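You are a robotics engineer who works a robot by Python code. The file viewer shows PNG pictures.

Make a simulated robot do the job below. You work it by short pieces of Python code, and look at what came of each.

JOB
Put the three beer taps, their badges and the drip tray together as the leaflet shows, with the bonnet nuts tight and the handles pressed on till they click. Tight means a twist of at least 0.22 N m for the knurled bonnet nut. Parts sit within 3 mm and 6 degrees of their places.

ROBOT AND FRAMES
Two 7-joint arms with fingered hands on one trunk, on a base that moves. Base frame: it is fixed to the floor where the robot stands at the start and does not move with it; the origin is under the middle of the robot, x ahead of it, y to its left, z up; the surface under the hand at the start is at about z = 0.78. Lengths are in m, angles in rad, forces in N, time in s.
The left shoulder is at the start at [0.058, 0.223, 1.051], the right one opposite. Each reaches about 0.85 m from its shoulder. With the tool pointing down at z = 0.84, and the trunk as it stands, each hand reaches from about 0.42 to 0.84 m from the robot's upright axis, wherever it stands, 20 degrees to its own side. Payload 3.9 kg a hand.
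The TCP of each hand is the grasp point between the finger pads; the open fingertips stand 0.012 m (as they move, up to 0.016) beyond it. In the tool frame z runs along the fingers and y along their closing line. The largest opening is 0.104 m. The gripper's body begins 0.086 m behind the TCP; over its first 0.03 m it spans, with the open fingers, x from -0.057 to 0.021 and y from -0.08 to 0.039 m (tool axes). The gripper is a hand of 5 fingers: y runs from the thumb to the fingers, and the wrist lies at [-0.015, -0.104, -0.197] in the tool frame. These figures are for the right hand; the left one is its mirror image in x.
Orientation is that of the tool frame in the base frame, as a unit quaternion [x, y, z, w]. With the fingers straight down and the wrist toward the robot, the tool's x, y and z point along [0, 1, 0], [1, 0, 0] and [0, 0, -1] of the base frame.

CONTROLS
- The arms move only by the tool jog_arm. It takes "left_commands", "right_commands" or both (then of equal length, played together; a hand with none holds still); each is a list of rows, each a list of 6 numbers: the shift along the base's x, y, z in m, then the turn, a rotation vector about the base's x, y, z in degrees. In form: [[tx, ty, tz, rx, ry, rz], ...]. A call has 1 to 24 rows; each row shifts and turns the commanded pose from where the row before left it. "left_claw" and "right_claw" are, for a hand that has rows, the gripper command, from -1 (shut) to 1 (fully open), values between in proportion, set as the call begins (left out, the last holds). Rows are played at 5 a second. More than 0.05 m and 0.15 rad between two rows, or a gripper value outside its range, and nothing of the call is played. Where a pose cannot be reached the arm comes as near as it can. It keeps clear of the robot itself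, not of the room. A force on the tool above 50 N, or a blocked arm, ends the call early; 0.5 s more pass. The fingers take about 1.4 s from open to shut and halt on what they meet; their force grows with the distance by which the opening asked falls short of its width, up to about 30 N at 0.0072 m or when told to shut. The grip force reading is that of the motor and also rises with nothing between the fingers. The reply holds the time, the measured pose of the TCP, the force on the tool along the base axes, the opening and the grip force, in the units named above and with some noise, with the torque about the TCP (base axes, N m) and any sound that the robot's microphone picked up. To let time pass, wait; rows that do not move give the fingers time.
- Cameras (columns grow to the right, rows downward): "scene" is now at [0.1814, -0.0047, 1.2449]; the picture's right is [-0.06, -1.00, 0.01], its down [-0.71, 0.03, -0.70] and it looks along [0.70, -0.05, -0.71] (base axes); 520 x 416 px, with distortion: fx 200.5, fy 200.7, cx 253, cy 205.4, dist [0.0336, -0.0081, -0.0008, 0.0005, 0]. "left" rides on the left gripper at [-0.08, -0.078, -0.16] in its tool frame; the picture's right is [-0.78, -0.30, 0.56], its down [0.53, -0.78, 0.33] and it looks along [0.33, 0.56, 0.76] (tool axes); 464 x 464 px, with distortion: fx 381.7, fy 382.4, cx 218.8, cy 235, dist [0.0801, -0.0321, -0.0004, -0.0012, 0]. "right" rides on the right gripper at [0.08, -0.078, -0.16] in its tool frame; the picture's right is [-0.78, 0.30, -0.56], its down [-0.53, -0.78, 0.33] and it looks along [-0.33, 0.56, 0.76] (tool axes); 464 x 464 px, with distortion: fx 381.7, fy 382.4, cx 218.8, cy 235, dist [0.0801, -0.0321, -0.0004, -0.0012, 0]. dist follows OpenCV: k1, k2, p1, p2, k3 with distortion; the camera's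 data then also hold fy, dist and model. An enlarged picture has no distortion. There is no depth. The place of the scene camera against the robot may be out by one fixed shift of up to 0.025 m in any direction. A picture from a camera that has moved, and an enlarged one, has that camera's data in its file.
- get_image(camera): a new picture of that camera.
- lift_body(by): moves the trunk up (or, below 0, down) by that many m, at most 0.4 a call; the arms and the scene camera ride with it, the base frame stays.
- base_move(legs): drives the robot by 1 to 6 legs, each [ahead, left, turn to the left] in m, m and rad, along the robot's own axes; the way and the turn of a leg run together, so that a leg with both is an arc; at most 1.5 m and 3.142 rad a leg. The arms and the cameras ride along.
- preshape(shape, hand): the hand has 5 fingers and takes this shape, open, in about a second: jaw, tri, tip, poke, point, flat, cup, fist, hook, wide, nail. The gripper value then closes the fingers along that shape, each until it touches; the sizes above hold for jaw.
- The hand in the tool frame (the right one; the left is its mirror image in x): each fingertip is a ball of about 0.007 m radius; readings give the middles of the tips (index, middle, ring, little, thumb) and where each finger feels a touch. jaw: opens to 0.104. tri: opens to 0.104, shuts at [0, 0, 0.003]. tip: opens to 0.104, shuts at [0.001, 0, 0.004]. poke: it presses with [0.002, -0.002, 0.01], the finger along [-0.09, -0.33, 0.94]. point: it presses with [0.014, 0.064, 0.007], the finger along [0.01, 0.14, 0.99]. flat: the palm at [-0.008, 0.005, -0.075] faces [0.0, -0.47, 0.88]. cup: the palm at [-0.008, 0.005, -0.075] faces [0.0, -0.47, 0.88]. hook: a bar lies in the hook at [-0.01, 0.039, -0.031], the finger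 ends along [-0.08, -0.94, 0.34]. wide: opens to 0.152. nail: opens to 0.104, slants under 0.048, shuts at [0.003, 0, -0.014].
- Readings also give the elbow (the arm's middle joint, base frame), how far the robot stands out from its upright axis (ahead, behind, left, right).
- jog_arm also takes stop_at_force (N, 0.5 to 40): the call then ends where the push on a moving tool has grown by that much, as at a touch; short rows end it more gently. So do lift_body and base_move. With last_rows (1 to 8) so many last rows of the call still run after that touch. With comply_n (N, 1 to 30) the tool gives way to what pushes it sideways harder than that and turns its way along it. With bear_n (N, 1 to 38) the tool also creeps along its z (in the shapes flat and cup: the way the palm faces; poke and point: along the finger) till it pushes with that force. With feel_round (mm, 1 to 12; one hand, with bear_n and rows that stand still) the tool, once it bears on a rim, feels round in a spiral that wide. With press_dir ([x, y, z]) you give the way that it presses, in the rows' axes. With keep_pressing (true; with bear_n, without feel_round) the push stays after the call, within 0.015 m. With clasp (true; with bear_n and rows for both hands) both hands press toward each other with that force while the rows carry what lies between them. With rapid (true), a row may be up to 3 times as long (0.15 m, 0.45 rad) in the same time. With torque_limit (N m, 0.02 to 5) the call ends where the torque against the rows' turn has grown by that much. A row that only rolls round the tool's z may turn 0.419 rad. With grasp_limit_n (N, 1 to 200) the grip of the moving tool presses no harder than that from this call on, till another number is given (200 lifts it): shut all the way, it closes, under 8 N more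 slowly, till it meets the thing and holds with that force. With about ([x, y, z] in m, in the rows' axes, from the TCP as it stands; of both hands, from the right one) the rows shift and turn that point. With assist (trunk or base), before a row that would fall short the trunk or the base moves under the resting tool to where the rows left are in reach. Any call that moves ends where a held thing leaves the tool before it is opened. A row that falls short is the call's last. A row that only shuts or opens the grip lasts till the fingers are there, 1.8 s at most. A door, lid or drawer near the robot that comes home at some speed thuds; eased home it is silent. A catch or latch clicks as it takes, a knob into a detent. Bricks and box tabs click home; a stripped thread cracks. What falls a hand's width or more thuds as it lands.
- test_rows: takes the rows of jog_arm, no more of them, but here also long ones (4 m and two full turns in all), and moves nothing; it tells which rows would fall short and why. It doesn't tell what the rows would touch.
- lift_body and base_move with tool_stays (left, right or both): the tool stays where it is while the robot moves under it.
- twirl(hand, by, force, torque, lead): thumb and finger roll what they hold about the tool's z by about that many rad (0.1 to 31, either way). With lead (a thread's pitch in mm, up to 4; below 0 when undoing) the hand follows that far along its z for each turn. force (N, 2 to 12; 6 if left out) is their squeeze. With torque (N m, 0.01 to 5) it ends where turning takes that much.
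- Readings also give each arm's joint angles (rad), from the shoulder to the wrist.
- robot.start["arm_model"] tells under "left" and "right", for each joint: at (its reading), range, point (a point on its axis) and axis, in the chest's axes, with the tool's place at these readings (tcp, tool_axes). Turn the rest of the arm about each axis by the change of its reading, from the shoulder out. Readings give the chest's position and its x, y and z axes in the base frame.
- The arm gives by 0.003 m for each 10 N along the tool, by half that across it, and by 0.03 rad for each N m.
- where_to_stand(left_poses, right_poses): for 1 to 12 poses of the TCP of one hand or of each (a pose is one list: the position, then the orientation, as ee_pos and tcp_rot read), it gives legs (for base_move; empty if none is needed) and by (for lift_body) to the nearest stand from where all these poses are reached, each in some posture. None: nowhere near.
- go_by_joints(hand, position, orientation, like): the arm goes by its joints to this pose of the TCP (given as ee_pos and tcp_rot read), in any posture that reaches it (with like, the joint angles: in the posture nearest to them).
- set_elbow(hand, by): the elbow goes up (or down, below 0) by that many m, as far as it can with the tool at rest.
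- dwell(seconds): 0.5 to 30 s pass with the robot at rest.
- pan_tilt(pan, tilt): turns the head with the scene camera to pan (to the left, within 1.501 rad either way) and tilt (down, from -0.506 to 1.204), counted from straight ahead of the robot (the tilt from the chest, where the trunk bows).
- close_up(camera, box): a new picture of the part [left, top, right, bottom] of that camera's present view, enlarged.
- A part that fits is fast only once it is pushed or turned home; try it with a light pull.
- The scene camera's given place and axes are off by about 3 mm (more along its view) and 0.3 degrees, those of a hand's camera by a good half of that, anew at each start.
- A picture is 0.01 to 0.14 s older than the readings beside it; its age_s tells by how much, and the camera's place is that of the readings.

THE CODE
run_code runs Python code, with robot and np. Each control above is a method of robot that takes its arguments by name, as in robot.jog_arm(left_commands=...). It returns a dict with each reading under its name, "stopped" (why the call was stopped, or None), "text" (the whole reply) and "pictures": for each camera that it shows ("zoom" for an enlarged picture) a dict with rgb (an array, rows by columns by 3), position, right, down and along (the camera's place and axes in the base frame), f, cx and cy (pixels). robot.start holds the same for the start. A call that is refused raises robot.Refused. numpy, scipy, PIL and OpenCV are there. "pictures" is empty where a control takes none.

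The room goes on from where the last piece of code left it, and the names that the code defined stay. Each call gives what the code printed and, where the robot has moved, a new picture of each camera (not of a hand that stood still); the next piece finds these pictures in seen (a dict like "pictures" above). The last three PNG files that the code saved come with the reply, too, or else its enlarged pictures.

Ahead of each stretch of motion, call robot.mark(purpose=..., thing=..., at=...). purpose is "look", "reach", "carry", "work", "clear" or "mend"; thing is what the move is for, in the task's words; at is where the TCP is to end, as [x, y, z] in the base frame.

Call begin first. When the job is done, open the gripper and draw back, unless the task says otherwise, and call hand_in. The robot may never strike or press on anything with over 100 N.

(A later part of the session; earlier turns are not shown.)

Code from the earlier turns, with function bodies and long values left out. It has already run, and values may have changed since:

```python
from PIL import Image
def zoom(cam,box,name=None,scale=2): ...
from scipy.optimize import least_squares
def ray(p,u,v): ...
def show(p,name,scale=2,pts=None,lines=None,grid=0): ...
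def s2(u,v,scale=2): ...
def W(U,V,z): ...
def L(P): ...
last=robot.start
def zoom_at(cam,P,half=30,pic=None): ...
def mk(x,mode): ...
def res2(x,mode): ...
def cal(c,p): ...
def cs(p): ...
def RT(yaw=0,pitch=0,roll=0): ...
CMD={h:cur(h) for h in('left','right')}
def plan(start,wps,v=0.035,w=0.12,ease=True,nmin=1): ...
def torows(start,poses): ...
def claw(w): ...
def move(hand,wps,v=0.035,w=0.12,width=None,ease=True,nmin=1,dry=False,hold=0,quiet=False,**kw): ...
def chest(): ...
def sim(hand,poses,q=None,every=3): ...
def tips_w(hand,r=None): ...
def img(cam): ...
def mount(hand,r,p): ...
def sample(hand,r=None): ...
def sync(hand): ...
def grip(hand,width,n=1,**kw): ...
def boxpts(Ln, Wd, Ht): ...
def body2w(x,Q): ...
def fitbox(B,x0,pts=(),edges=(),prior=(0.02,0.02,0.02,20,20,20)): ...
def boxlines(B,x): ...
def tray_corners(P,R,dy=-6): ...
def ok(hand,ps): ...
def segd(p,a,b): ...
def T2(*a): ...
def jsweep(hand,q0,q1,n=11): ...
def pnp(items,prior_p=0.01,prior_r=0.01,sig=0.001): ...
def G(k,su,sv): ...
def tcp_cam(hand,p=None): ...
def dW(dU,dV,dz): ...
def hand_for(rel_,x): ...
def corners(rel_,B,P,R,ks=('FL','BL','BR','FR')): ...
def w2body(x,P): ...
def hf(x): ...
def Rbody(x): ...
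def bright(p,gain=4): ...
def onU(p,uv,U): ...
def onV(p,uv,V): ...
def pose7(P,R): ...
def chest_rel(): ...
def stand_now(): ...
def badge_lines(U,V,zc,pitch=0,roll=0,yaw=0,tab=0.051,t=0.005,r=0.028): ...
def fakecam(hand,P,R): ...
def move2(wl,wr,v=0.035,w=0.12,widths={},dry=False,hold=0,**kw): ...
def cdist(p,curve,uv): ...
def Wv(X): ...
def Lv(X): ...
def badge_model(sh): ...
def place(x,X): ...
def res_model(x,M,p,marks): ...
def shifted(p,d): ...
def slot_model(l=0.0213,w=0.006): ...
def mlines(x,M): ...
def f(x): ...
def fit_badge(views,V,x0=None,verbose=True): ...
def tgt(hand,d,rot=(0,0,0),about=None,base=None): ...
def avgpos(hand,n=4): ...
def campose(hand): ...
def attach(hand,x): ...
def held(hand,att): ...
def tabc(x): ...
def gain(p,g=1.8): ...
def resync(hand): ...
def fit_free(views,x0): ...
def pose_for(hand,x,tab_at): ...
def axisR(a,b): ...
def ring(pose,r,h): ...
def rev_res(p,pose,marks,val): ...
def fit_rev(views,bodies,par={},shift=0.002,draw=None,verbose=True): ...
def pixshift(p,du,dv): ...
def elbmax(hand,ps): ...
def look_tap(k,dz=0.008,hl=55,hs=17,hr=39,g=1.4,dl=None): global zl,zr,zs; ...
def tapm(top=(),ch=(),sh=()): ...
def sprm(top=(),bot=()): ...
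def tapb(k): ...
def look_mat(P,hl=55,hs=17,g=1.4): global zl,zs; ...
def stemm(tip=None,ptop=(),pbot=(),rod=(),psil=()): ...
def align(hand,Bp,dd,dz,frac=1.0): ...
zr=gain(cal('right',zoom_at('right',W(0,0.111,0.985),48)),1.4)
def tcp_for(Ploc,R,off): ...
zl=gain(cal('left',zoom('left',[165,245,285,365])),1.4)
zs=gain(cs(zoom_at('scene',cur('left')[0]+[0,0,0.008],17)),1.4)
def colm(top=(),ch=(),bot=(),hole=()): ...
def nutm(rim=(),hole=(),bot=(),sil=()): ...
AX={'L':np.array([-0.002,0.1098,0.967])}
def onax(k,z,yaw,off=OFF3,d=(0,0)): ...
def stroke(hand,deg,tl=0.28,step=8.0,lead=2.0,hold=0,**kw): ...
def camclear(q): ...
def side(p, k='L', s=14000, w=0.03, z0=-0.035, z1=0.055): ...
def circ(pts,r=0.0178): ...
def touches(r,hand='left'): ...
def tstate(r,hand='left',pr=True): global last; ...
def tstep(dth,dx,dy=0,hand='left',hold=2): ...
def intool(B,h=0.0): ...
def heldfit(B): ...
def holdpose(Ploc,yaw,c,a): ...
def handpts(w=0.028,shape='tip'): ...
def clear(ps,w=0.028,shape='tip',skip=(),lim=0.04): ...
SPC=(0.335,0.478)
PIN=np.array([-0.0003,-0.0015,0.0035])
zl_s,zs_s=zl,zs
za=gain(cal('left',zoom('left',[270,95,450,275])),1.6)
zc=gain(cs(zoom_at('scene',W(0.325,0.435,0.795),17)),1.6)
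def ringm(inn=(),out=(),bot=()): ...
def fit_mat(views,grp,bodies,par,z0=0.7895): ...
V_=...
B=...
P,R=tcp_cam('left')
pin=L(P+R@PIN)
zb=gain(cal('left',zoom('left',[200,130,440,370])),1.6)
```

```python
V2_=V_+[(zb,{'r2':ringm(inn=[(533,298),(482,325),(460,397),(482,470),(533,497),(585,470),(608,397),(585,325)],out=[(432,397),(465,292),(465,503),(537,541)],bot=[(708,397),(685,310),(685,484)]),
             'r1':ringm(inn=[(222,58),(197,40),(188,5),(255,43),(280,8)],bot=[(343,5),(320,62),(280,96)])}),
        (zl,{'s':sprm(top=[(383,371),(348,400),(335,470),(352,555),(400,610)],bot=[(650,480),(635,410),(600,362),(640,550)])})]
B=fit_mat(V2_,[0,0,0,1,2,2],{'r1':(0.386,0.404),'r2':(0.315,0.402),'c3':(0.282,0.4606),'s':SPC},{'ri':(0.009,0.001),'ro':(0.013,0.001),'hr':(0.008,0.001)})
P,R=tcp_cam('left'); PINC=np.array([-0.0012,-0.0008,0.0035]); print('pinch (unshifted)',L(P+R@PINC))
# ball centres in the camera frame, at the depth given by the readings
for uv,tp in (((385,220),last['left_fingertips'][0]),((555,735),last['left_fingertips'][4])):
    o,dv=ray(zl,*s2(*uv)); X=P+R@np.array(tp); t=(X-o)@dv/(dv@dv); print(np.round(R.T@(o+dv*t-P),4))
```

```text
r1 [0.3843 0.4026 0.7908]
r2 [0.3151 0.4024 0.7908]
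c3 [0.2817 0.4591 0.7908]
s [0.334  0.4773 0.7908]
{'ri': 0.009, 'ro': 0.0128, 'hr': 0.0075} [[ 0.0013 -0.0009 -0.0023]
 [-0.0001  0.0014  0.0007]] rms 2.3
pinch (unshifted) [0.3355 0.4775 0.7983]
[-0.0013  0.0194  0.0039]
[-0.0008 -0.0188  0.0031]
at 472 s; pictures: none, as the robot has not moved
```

```python
r=move('left',[tgt('left',(-0.0008,-0.0012,0.003))],v=0.002,ease=False)
r=grip('left',0,n=1,grasp_limit_n=2.5)
print(np.round(last['left_fingertips'],4))
look_mat((*SPC,0.798),hl=60,hs=17)
```

```text
t=472.7 stop=None
 left UVz=[0.335  0.4769 0.8046] zaxis=[ 0.052  0.528 -0.848] yaw=-5.3 F=[-0.6 -0.3  0.5] T=[ 0.01  0.02 -0.01] w=0.0251 gf=0.1 q=[ 1.23  0.73 -1.68  1.2   0.49 -0.9   0.76]
  | left joints allow a turn about the tool's z of: [1.222, -1.396]
  meas-cmd [-0.0005  0.0013 -0.    ] 0.34
t=474.0 stop=None
 left UVz=[0.335  0.477  0.8047] zaxis=[ 0.052  0.528 -0.848] yaw=-5.3 F=[-0.2 -0.3  0.4] T=[ 0.01 -0.    0.  ] w=0.0098 gf=2.5 q=[ 1.23  0.73 -1.68  1.2   0.49 -0.9   0.76]
  | left_mean force: [-0.09, 0.3, -0.04]
  | left_touch: [[-0.0006, 0.0068, 0.0039], -, -, -, [0.0001, -0.0081, 0.0026]]
  | right_mean force: [-0.19, -0.11, -0.04]
  | left joints allow a turn about the tool's z of: [1.222, -1.396]
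[[-0.0019  0.0122  0.0038]
 [ 0.0086 -0.0041 -0.0506]
 [ 0.0251 -0.0072 -0.0585]
 [ 0.0359 -0.0077 -0.0652]
 [ 0.0001 -0.0135  0.0034]]
at 474 s; pictures: scene, left, zl.png, zs.png
```

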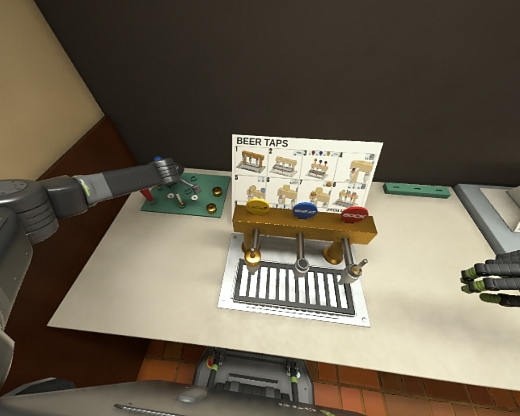

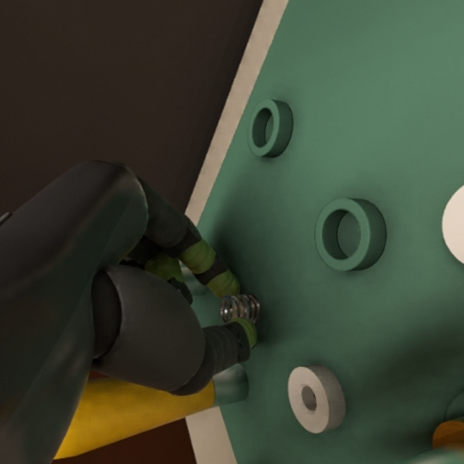

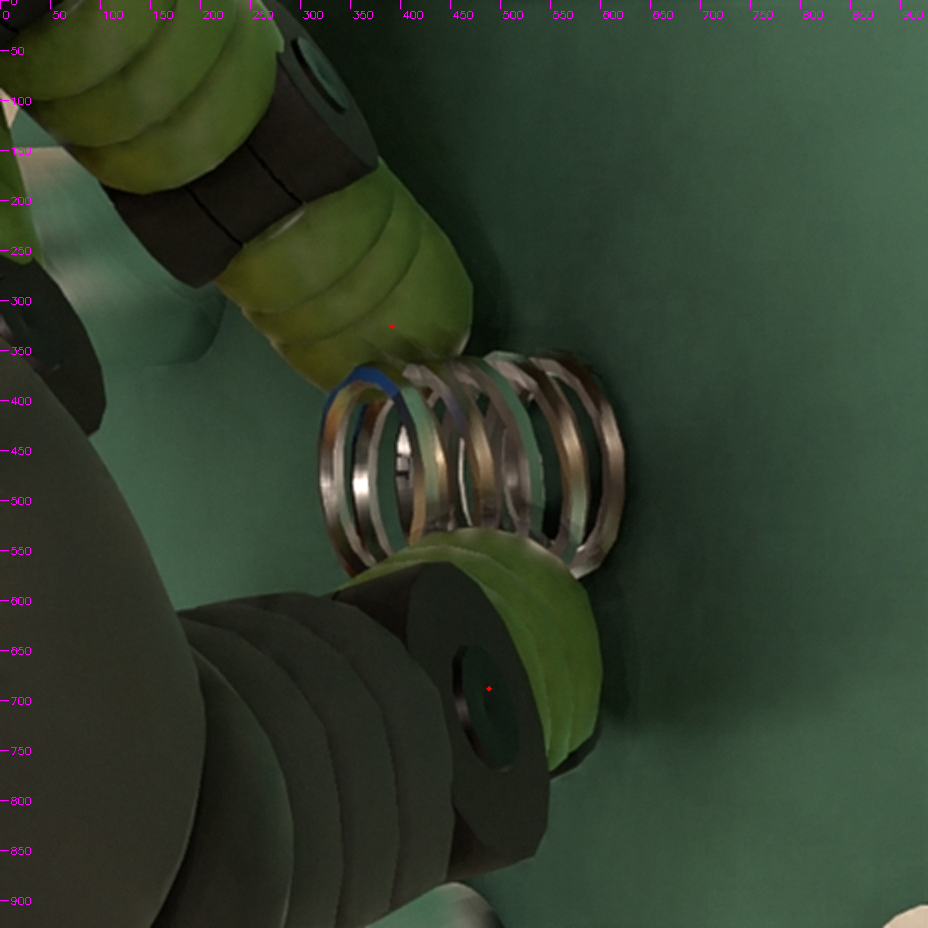

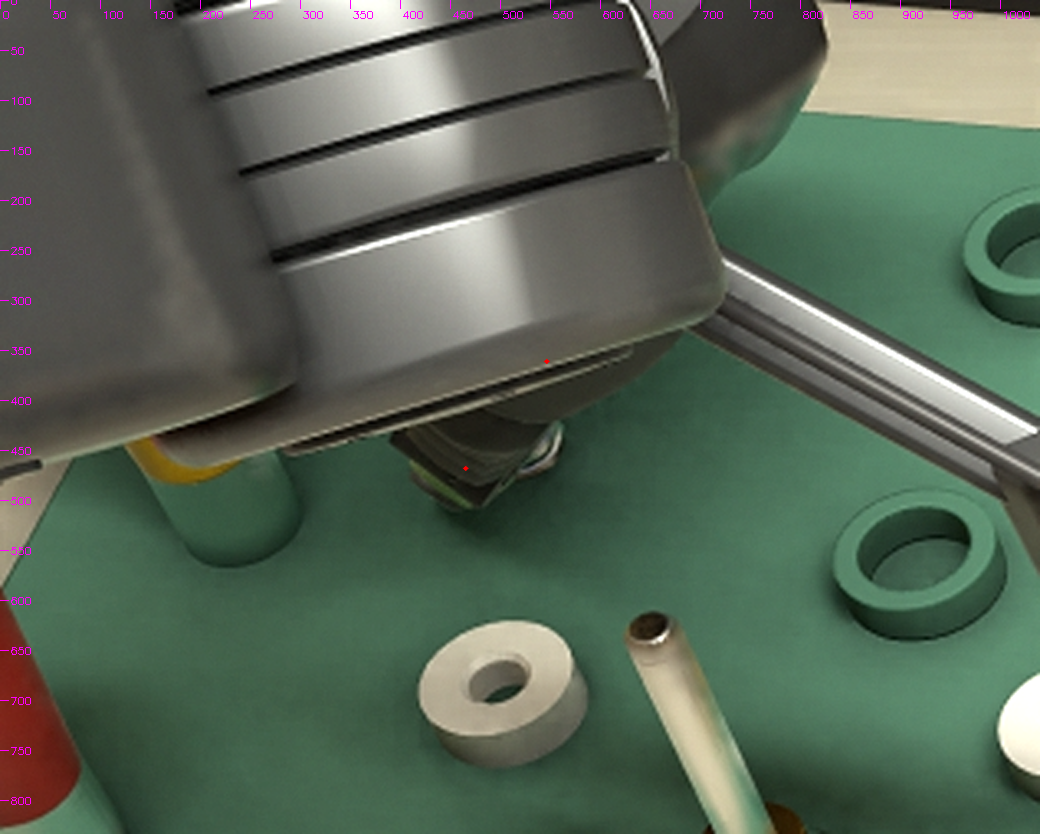

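```python
BOX=[190,262,290,362]
i0=gain(cal('left',zoom('left',BOX)),2.2)
robot.mark(purpose='carry',thing='spring',at=list(map(float,W(*AX['M'][:2],0.979))))
r=move('left',[tgt('left',(0,0,0.008)),tgt('left',(-0.001,-0.004,0.026))],v=0.007)
i1=gain(cal('left',zoom('left',BOX)),2.0); show(i1,'zl.png',2,grid=50)
Image.fromarray(np.hstack([i0['rgb'],i1['rgb']]).astype(np.uint8)).resize((1392,696)).save('cmp.png')
```

```text
t=475.6 stop=None
 left UVz=[0.335  0.4712 0.8308] zaxis=[ 0.051  0.529 -0.847] yaw=-5.3 F=[-0.8  0.1 -0.3] T=[-0.04  0.02  0.02] w=0.0096 gf=2.5 q=[ 1.26  0.76 -1.66  1.28  0.51 -0.96  0.73]
  | left_touch: [[-0.0003, 0.0066, 0.0039], -, -, -, [-0.0004, -0.0081, 0.0028]]
  | left joints allow a turn about the tool's z of: [1.396, -1.571]
  meas-cmd [ 0.0004 -0.0003  0.0002] 0.35
at 476 s; pictures: scene, left, zl.png, cmp.png
```

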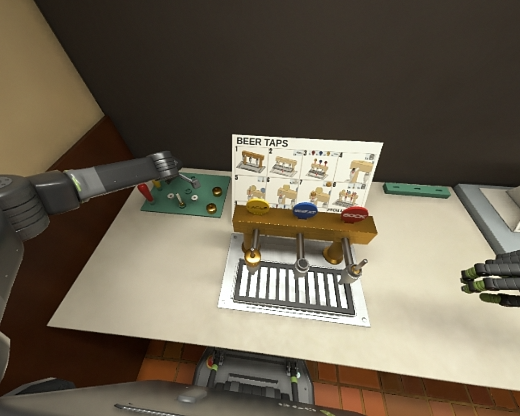

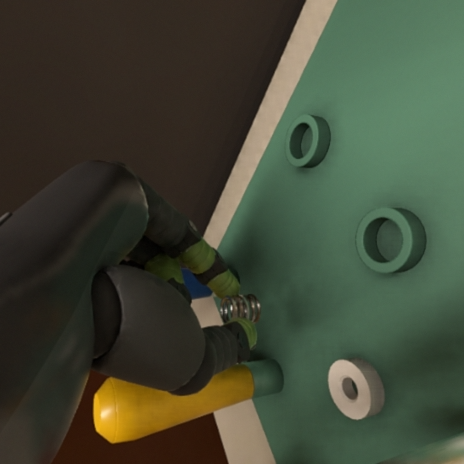

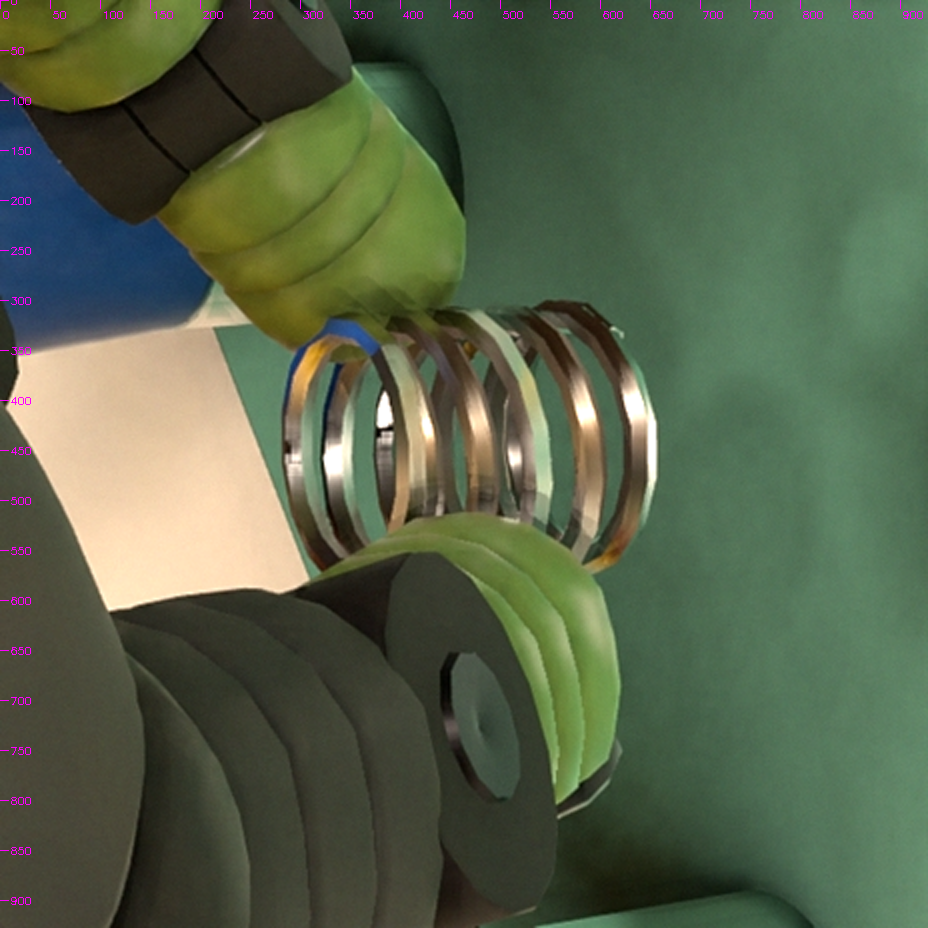

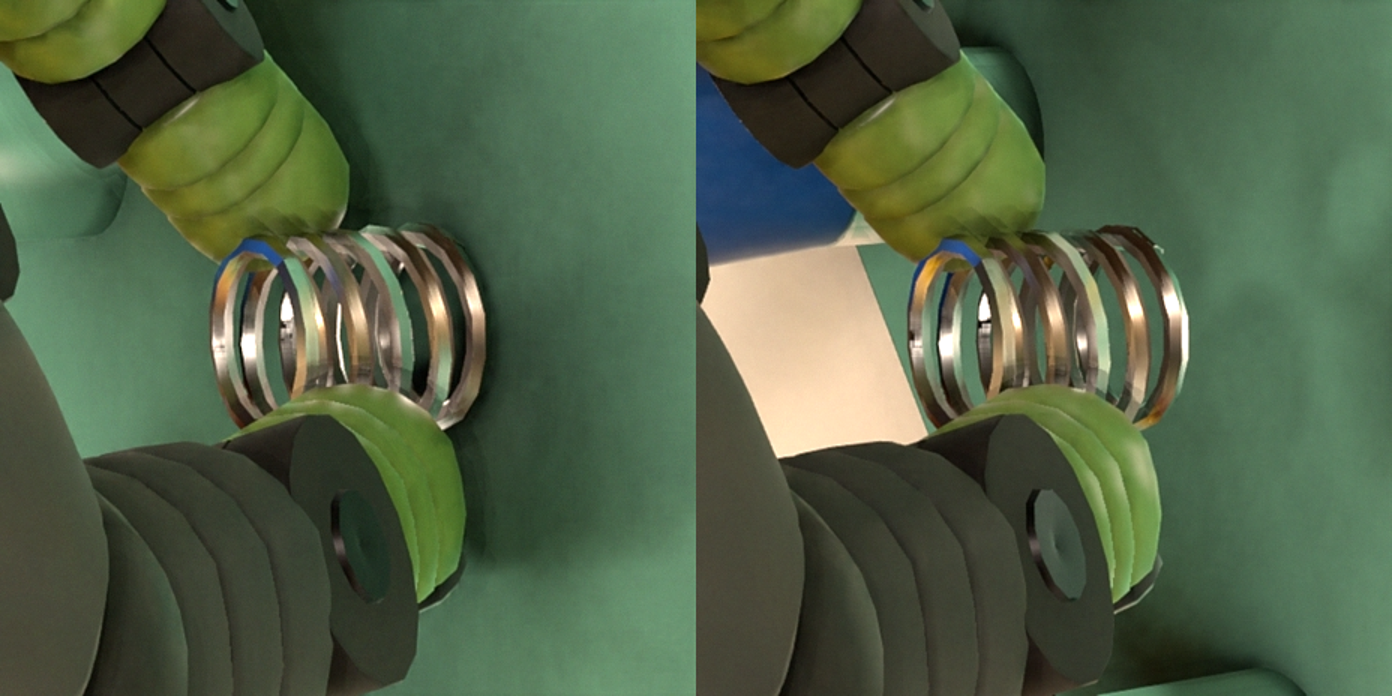

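```python
P,R=tcp_cam('left'); f0=L(P+R@np.array([-0.0012,-0.0008,0.0035]))-[0,0,0.0115]
v2=[(i1,{'s':sprm(top=[(338,313),(297,350),(282,440),(292,520),(320,568),(385,345),(415,440)],bot=[(657,440),(645,365),(610,318),(565,300),(640,530),(600,572)])})]
B,Pv,S=fit_rev(v2,{'s':([*f0,0,0],[0.0008,0.0008,0.002,0.03,0.03])}); c,a=heldfit(B['s']); print(np.round(c,4),np.round(np.degrees(np.arcsin(a[:2])),1))
hov=holdpose((*AX['M'][:2],0.9765),-110,c,a); print(L(hov[0]))
RY=lambda y:holdpose((0,0,0),y,c,a)[1]
wp=[(W(0.325,0.452,0.875),RY(-8)),(W(0.28,0.40,0.94),RY(-22)),(W(0.18,0.30,1.01),RY(-48)),(W(0.075,0.195,1.058),RY(-76)),(W(0.035,0.10,1.06),RY(-95)),(W(0.012,0.025,1.035),RY(-107)),(hov[0]+[0,0,0.012],hov[1]),hov]
ps=plan(CMD['left'],wp,0.033,0.12); print(len(ps),clear(ps,w=0.012)); sim('left',ps,every=4)
print(np.round([L(p+r_@np.array([-0.08,-0.078,-0.16])) for p,r_ in ps[::2]],3))
go=ok('left',ps) and elbmax('left',ps)<0.605
```

```text
s [0.332  0.4706 0.818 ] lean deg [ 0.8 -0.8]
{} shifts [] rms 1.96
[-0.0087 -0.0023  0.0104] [-31.3  -0.9]
[-0.0001 -0.0026  0.9899]
23 {'blue': (0.034, 'little', 0), 'yellow': (0.027, 'thumb', 0), 'bY': (0.025, 'index', 15)}
0 0.0 [ 1.28  0.78 -1.66  1.32  0.53 -0.97  0.71] tcp [0.333 0.466 0.845] elb [-0.031  0.523  1.126] wr [0.218 0.387 1.02 ]
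4 0.0001 [ 1.43  0.97 -1.64  1.78  0.62 -1.07  0.56] tcp [0.283 0.403 0.937] elb [-0.066  0.564  1.169] wr [0.15  0.359 1.112]
8 0.0001 [ 1.54  1.09 -1.62  2.18  0.76 -1.07  0.38] tcp [0.201 0.32  0.998] elb [-0.096  0.587  1.193] wr [0.061 0.328 1.173]
12 0.0001 [ 1.67  1.1  -1.56  2.46  0.99 -1.04  0.2 ] tcp [0.108 0.236 1.048] elb [-0.1    0.589  1.215] wr [-0.017  0.298  1.222]
16 0.0001 [ 1.7   0.84 -1.53  2.51  1.1  -0.98  0.11] tcp [0.044 0.127 1.06 ] elb [-0.034  0.537  1.228] wr [-0.045  0.234  1.234]
20 0.0 [ 1.6   0.45 -1.6   2.37  0.98 -0.9   0.05] tcp [0.005 0.008 1.022] elb [0.039 0.43  1.204] wr [-0.046  0.139  1.197]
22 0.0 [ 1.52  0.41 -1.66  2.34  0.87 -0.88  0.05] tcp [-0.    -0.003  0.99 ] elb [0.042 0.418 1.179] wr [-0.047  0.129  1.165]
[[ 0.239  0.323  0.938]
 [ 0.208  0.308  0.988]
 [ 0.153  0.291  1.031]
 [ 0.096  0.277  1.064]
 [ 0.039  0.264  1.092]
 [-0.013  0.255  1.117]
 [-0.062  0.248  1.142]
 [-0.094  0.234  1.152]
 [-0.107  0.206  1.154]
 [-0.11   0.17   1.147]
 [-0.113  0.132  1.116]
 [-0.115  0.124  1.084]]
left hand would fall short: row 15 (row 15: joint 4 at its end (1 is at the shoulder); short by 0.011 m and 0.035 rad; another posture of the arm reaches the last pose; with assist the robot looks for a place from which the rows are in reach)
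at 476 s; pictures: scene
```

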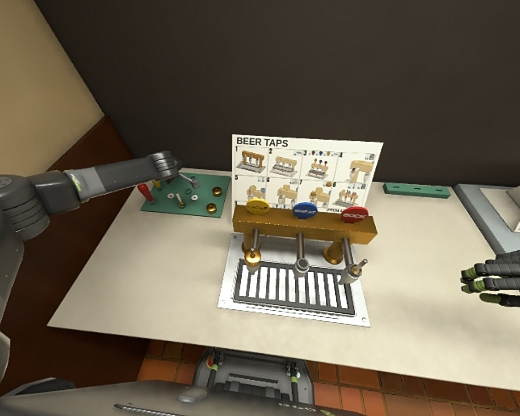

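```python
wp=[(W(0.325,0.452,0.875),RY(-8)),(W(0.285,0.395,0.945),RY(-24)),(W(0.205,0.29,1.025),RY(-54)),(W(0.12,0.185,1.078),RY(-84)),(W(0.065,0.09,1.074),RY(-102)),(W(0.015,0.018,1.035),RY(-109)),(hov[0]+[0,0,0.012],hov[1]),hov]
ps=plan(CMD['left'],wp,0.033,0.12); print(len(ps),clear(ps,w=0.012)); sim('left',ps,every=4)
if ok('left',ps) and elbmax('left',ps)<0.605:
    r=move('left',wp,v=0.033)
    if not r['stopped']:
        look_tap('M',dz=0.008,hl=55,hs=17,hr=39)
        Image.fromarray(side(zr,'M',s=28000,w=0.025,z0=-0.02,z1=0.03)).save('zs.png')
```

```text
23 {'blue': (0.034, 'little', 0), 'yellow': (0.027, 'thumb', 0), 'bY': (0.021, 'thumb', 16)}
0 0.0 [ 1.28  0.78 -1.66  1.32  0.53 -0.97  0.71] tcp [0.332 0.466 0.845] elb [-0.031  0.523  1.126] wr [0.218 0.387 1.02 ]
4 0.0001 [ 1.44  0.96 -1.64  1.76  0.64 -1.04  0.53] tcp [0.288 0.4   0.94 ] elb [-0.063  0.563  1.17 ] wr [0.154 0.359 1.115]
8 0.0001 [ 1.58  1.06 -1.61  2.1   0.86 -0.99  0.23] tcp [0.221 0.311 1.012] elb [-0.088  0.582  1.2  ] wr [0.083 0.332 1.187]
12 0.0001 [ 1.73  1.04 -1.56  2.29  1.22 -0.92 -0.1 ] tcp [0.144 0.217 1.071] elb [-0.084  0.579  1.227] wr [0.03  0.299 1.246]
16 0.0 [ 1.74  0.8  -1.53  2.34  1.34 -0.85 -0.23] tcp [0.075 0.106 1.075] elb [-0.026  0.528  1.238] wr [0.003 0.226 1.25 ]
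20 0.0001 [ 1.61  0.45 -1.6   2.35  1.01 -0.88  0.02] tcp [0.007 0.007 1.023] elb [0.038 0.43  1.207] wr [-0.041  0.138  1.198]
22 0.0 [ 1.52  0.41 -1.66  2.34  0.87 -0.88  0.05] tcp [-0.    -0.003  0.99 ] elb [0.042 0.418 1.179] wr [-0.047  0.129  1.165]
elbow V max 0.583 (worst posture 0.583)
t=480.6 stop=None
 left UVz=[-0.0004 -0.0026  0.9882] zaxis=[ 0.484 -0.194 -0.854] yaw=-110.3 F=[-0.3 -0.4  0.3] T=[-0.02  0.03 -0.01] w=0.0096 gf=2.9 q=[ 1.5   0.41 -1.65  2.34  0.86 -0.89  0.04]
  | left_touch: [[0.0003, 0.0072, 0.0039], -, -, -, [-0.0003, -0.0074, 0.0036]]
  | left joints allow a turn about the tool's z of: [2.618, -1.396]
  meas-cmd [-0.0003 -0.     -0.0017] 0.13
at 481 s; pictures: scene, left, zl.png, zr.png, zs.png
```

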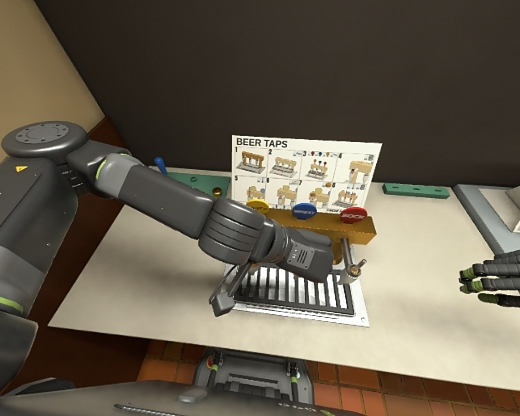

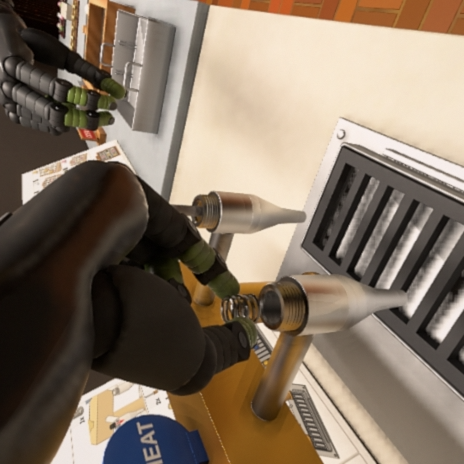

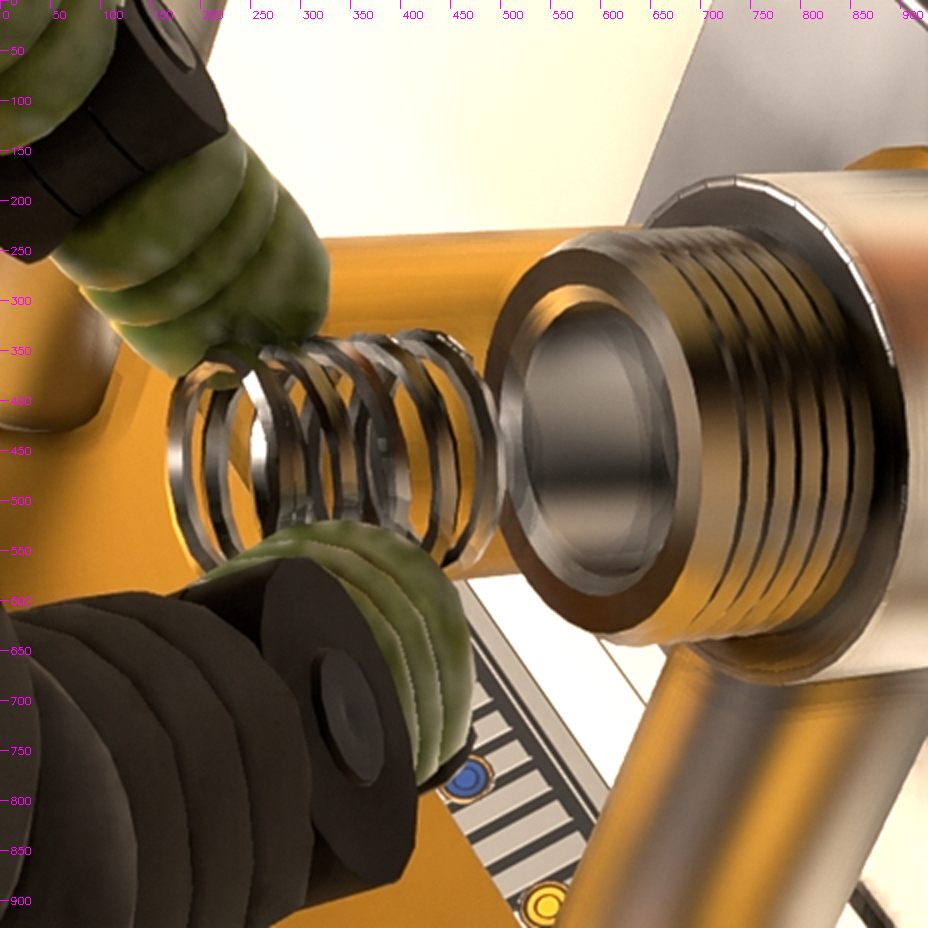

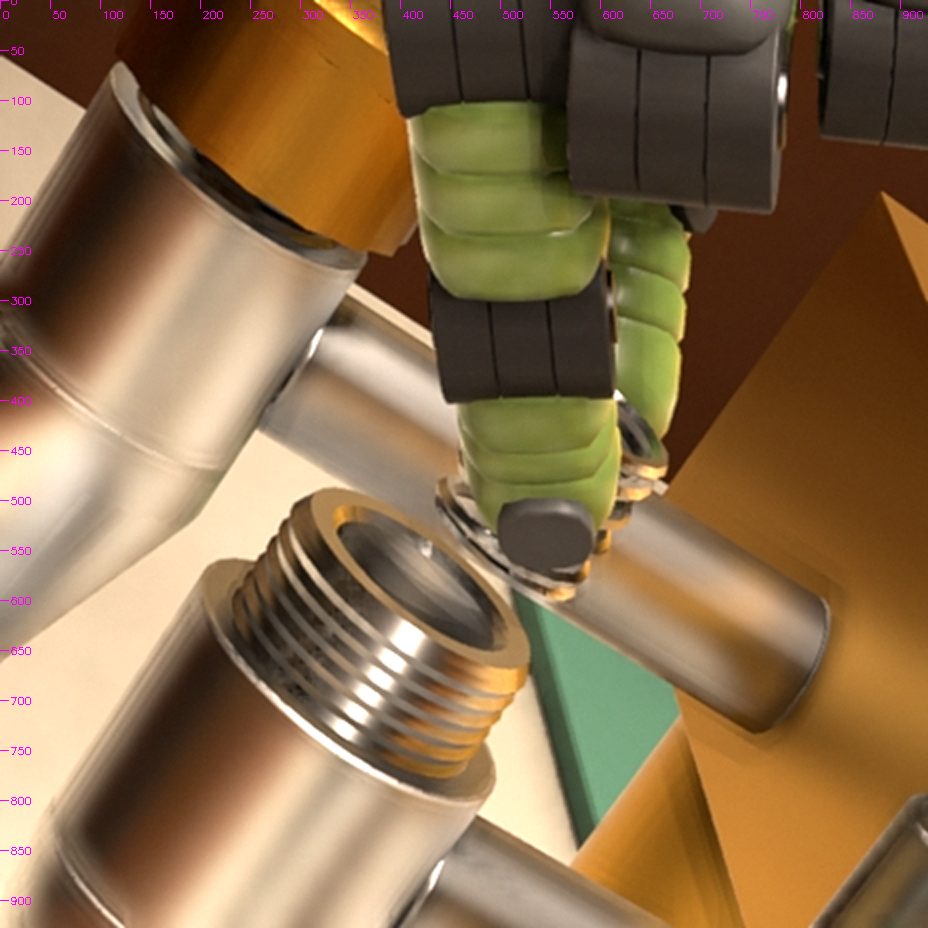

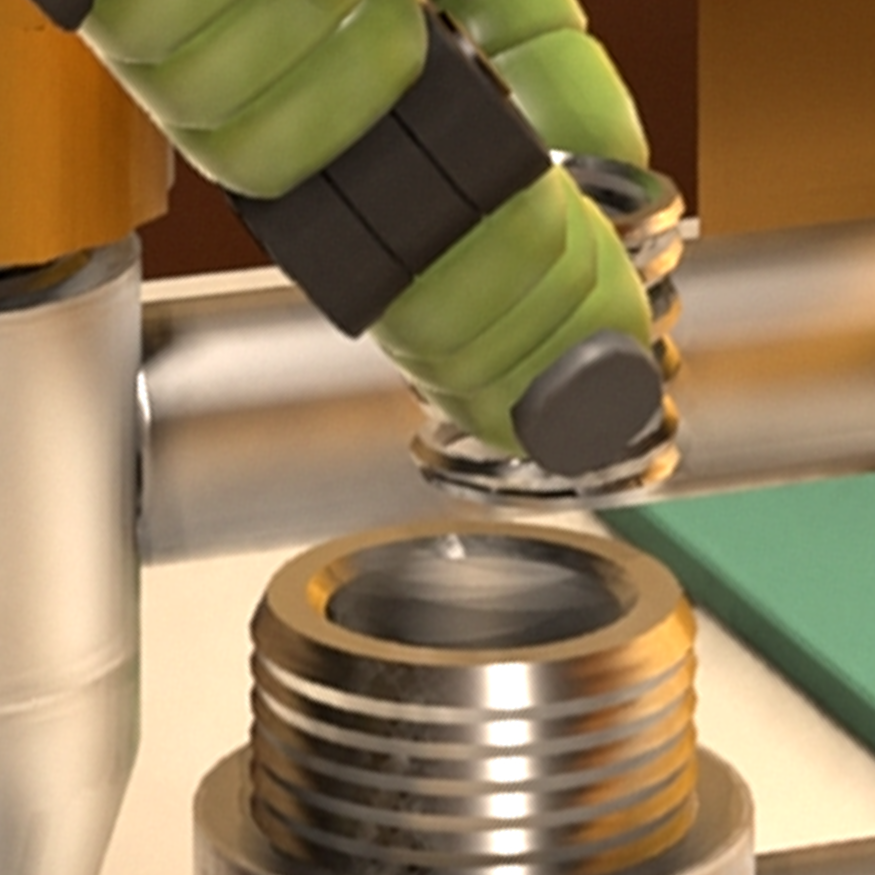

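```python
views=[(zl,{'tap':tapm(top=[(580,248),(520,280),(489,360),(495,490),(545,590),(612,622),(670,585),(700,470),(688,370),(640,280)],ch=[(580,285),(525,320),(502,410),(520,520),(600,594),(655,565),(679,460),(660,360),(625,303)],sh=[(735,176),(680,196),(810,205),(875,310),(905,470),(880,610),(790,684),(720,665)]),
 's':sprm(top=[(218,344),(180,378),(166,455),(175,525),(200,570),(262,378),(288,460)],bot=[(505,460),(494,390),(462,345),(420,328),(490,540),(455,578)])}),
(zr,{'tap':tapm(top=[(311,505),(330,488),(385,502),(490,580),(530,650),(505,668),(440,647),(350,578),(316,535)],ch=[(333,517),(350,505),(410,530),(480,590),(507,640),(485,650),(420,621),(355,563)],sh=[(202,575),(220,559),(215,630),(290,718),(390,785),(460,801),(495,775)]),
 's':sprm(bot=[(435,487),(445,525),(490,570),(550,601),(574,597)],top=[(668,463),(655,432),(625,397)])})]
B,Pv,S=fit_rev(views,{'tap':tapb('M'),'s':([0.002,0,0.975,0,0],[0.01,0.01,0.005,0.05,0.05])},draw=[0,1],shift=0.01)
dd=B['s'][:3]-B['tap'][:3]; print('spring - tap',np.round(dd,4)); print(intool(B['s'],0))
```

```text
tap [-0.003   0.0004  0.9681] lean deg [ 0. -0.]
s [ 0.0001 -0.0029  0.9756] lean deg [ 0.1 -0.2]
{} shifts [-0.0011  0.0084  0.0008] rms 3.31
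spring - tap [ 0.0031 -0.0033  0.0075]
(array([-0.0073, -0.0006,  0.0138]), array([-30. ,  -1.1]))
at 481 s; pictures: f0.png, f1.png
```

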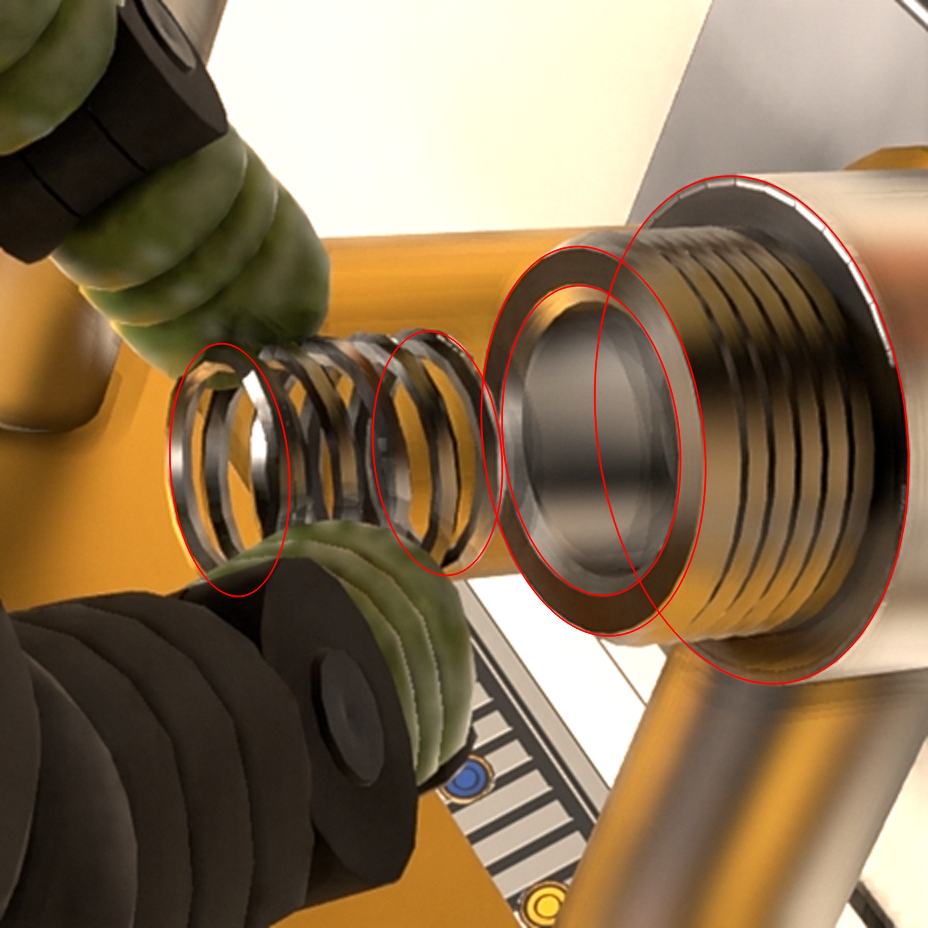

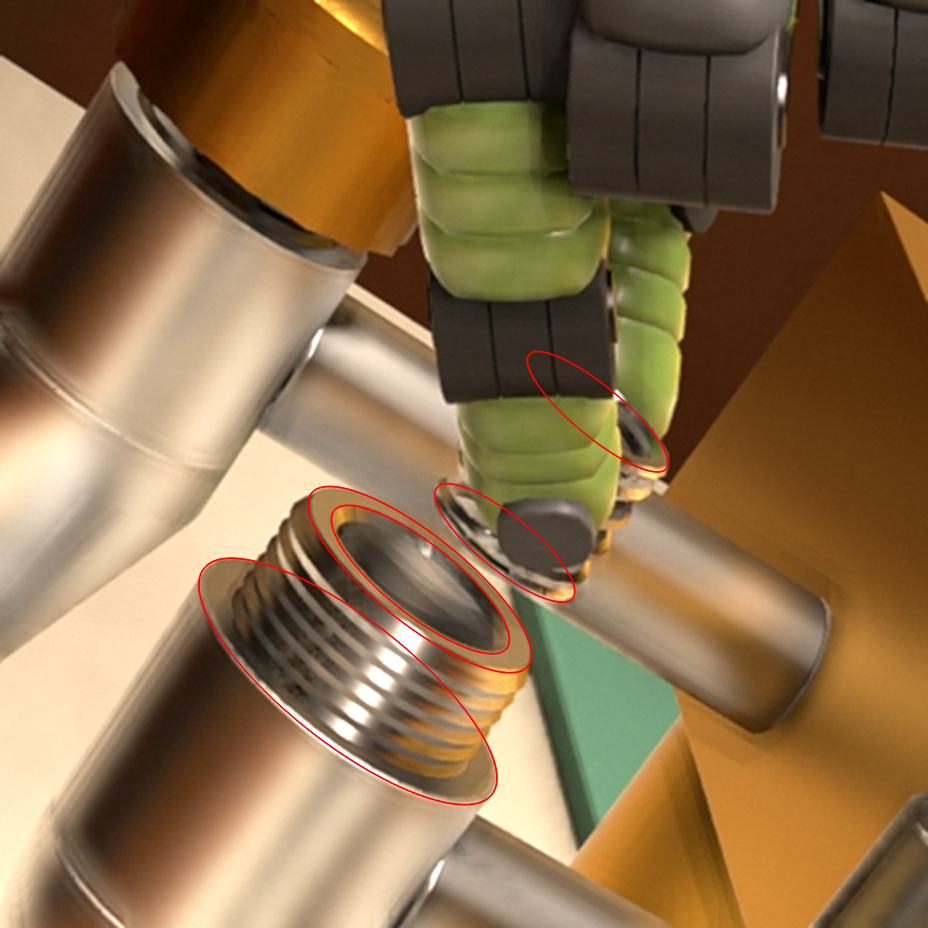

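```python
r=move('left',[tgt('left',(-0.0031,0.0033,-0.0042))],v=0.003,ease=False,stop_at_force=2)
look_tap('M',dz=0.006,hl=55,hs=17,hr=39)
Image.fromarray(side(zr,'M',s=28000,w=0.025,z0=-0.02,z1=0.03)).save('zs.png')
```

```text
t=481.9 stop=None
 left UVz=[-0.0034  0.0001  0.9852] zaxis=[ 0.485 -0.195 -0.853] yaw=-110.6 F=[ 0.5 -0.4 -0.4] T=[-0.05  0.02  0.01] w=0.0096 gf=2.5 q=[ 1.49  0.42 -1.66  2.35  0.84 -0.9   0.04]
  | left_touch: [[-0.0007, 0.0075, 0.0037], -, -, -, [-0.0004, -0.0075, 0.0028]]
  | left joints allow a turn about the tool's z of: [2.618, -1.222]
  meas-cmd [-0.0002 -0.0006 -0.0005] 0.37
at 482 s; pictures: scene, left, zl.png, zr.png, zs.png
```

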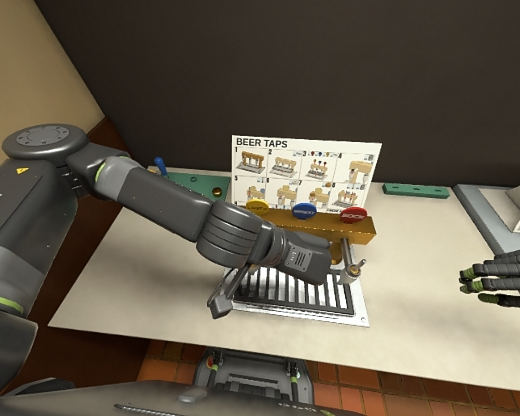

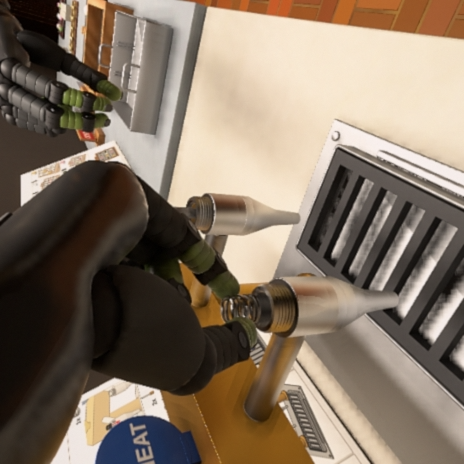

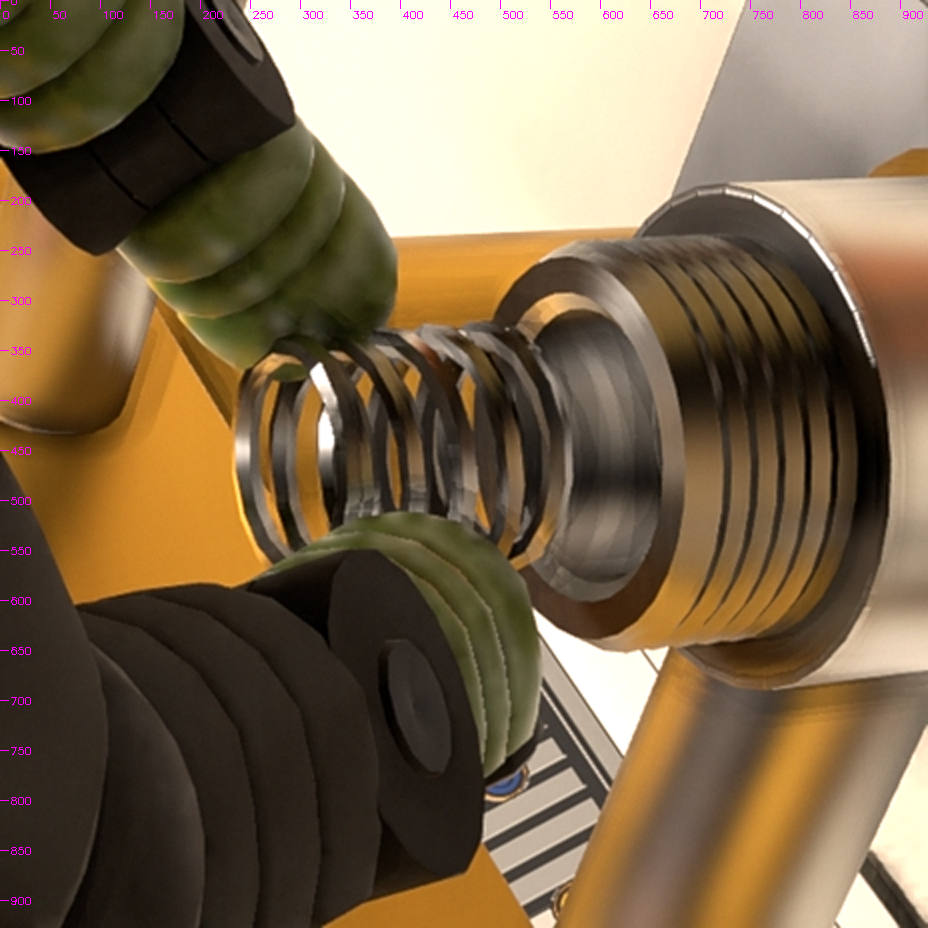

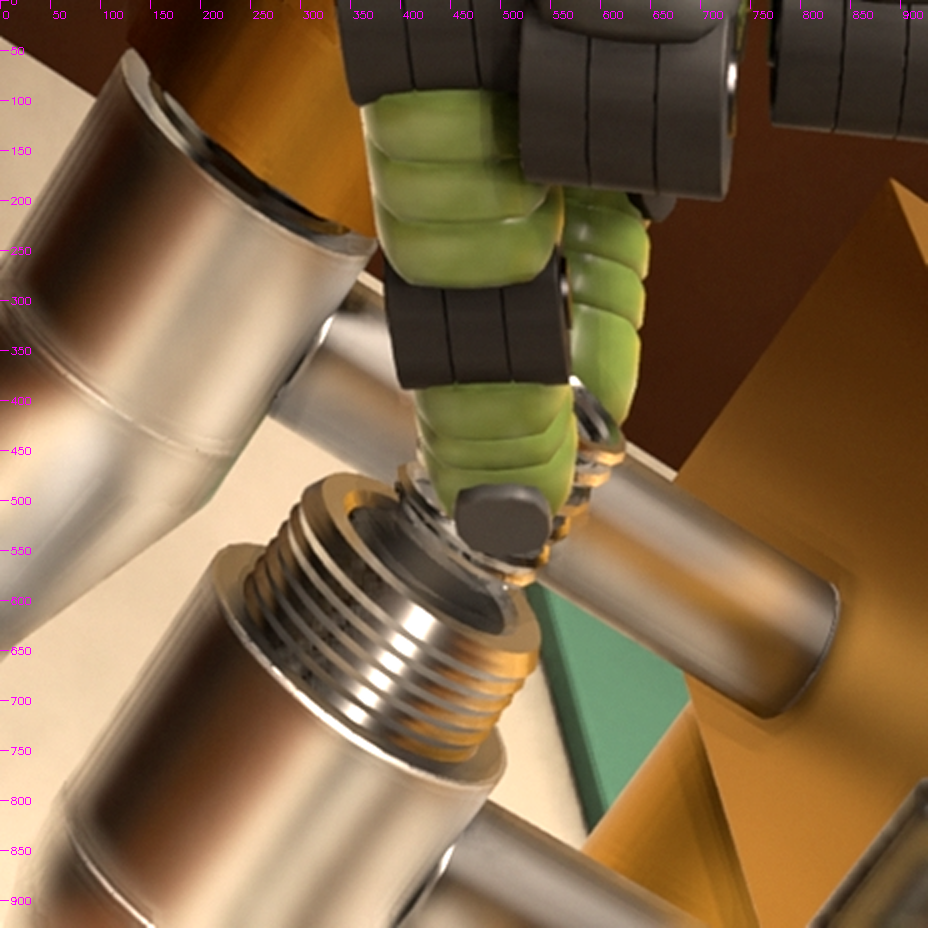

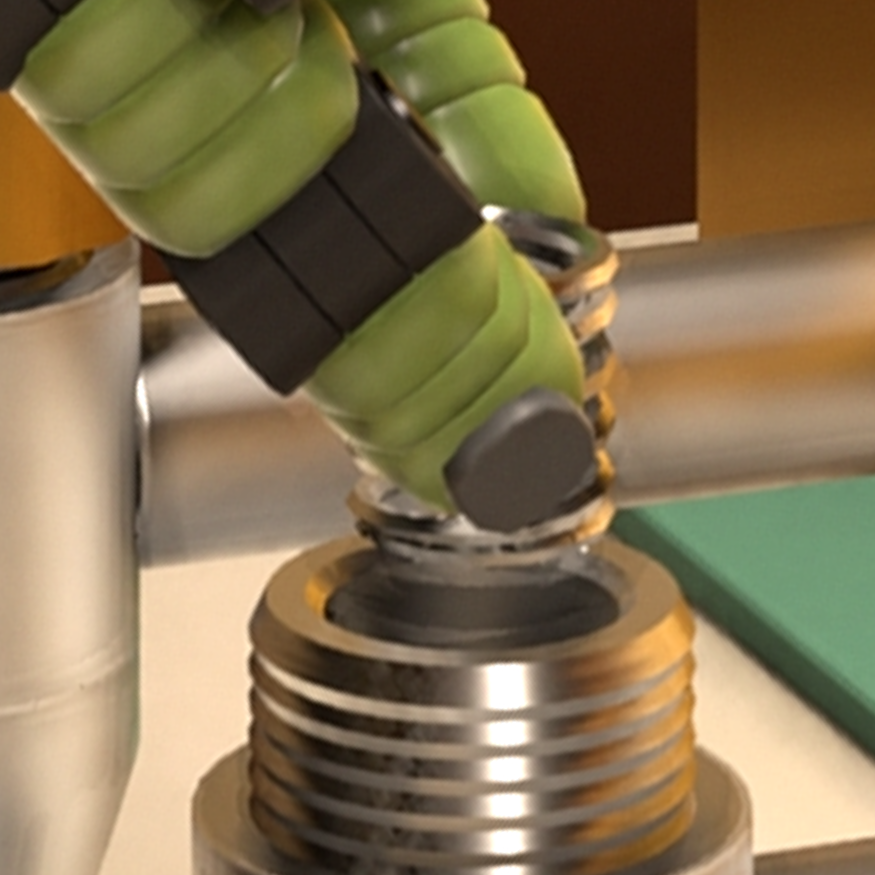

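```python
views=[(zl,{'tap':tapm(top=[(565,256),(515,283),(497,310),(555,617),(598,638),(652,600),(684,475),(672,380),(625,286)],ch=[(565,293),(530,310),(545,578),(588,600),(638,572),(662,465),(645,370),(608,310)],sh=[(722,184),(665,205),(797,213),(860,315),(889,470),(865,612),(775,688),(705,668)]),
 's':sprm(top=[(286,336),(248,370),(234,447),(243,517),(268,562),(330,370),(356,452)],bot=[(573,452),(562,382),(530,337),(488,320),(558,532),(523,570)])}),
(zr,{'tap':tapm(top=[(322,490),(341,473),(396,487),(541,635),(516,653),(451,632),(361,563),(327,520)],ch=[(344,502),(361,490),(517,625),(496,635),(431,606),(366,548)],sh=[(213,560),(231,544),(226,615),(301,703),(401,770),(471,786),(506,760)]),
 's':sprm(bot=[(396,474),(404,510),(448,555),(508,586),(532,582)],top=[(626,448),(613,417),(583,382)])})]
B,Pv,S=fit_rev(views,{'tap':tapb('M'),'s':([-0.002,0,0.972,0,0],[0.01,0.01,0.005,0.05,0.05])},draw=[0,1],shift=0.01)
dd=B['s'][:3]-B['tap'][:3]; print('spring - tap',np.round(dd,4)); print(intool(B['s'],0))
```

```text
tap [-0.0029  0.0006  0.967 ] lean deg [ 0. -0.]
s [-0.0026 -0.0003  0.9711] lean deg [ 0.  -0.2]
{} shifts [-0.0008  0.0087 -0.0003] rms 2.59
spring - tap [ 0.0002 -0.0009  0.004 ]
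(array([-0.0075, -0.0008,  0.0135]), array([-29.9,  -1.1]))
at 482 s; pictures: f0.png, f1.png
```

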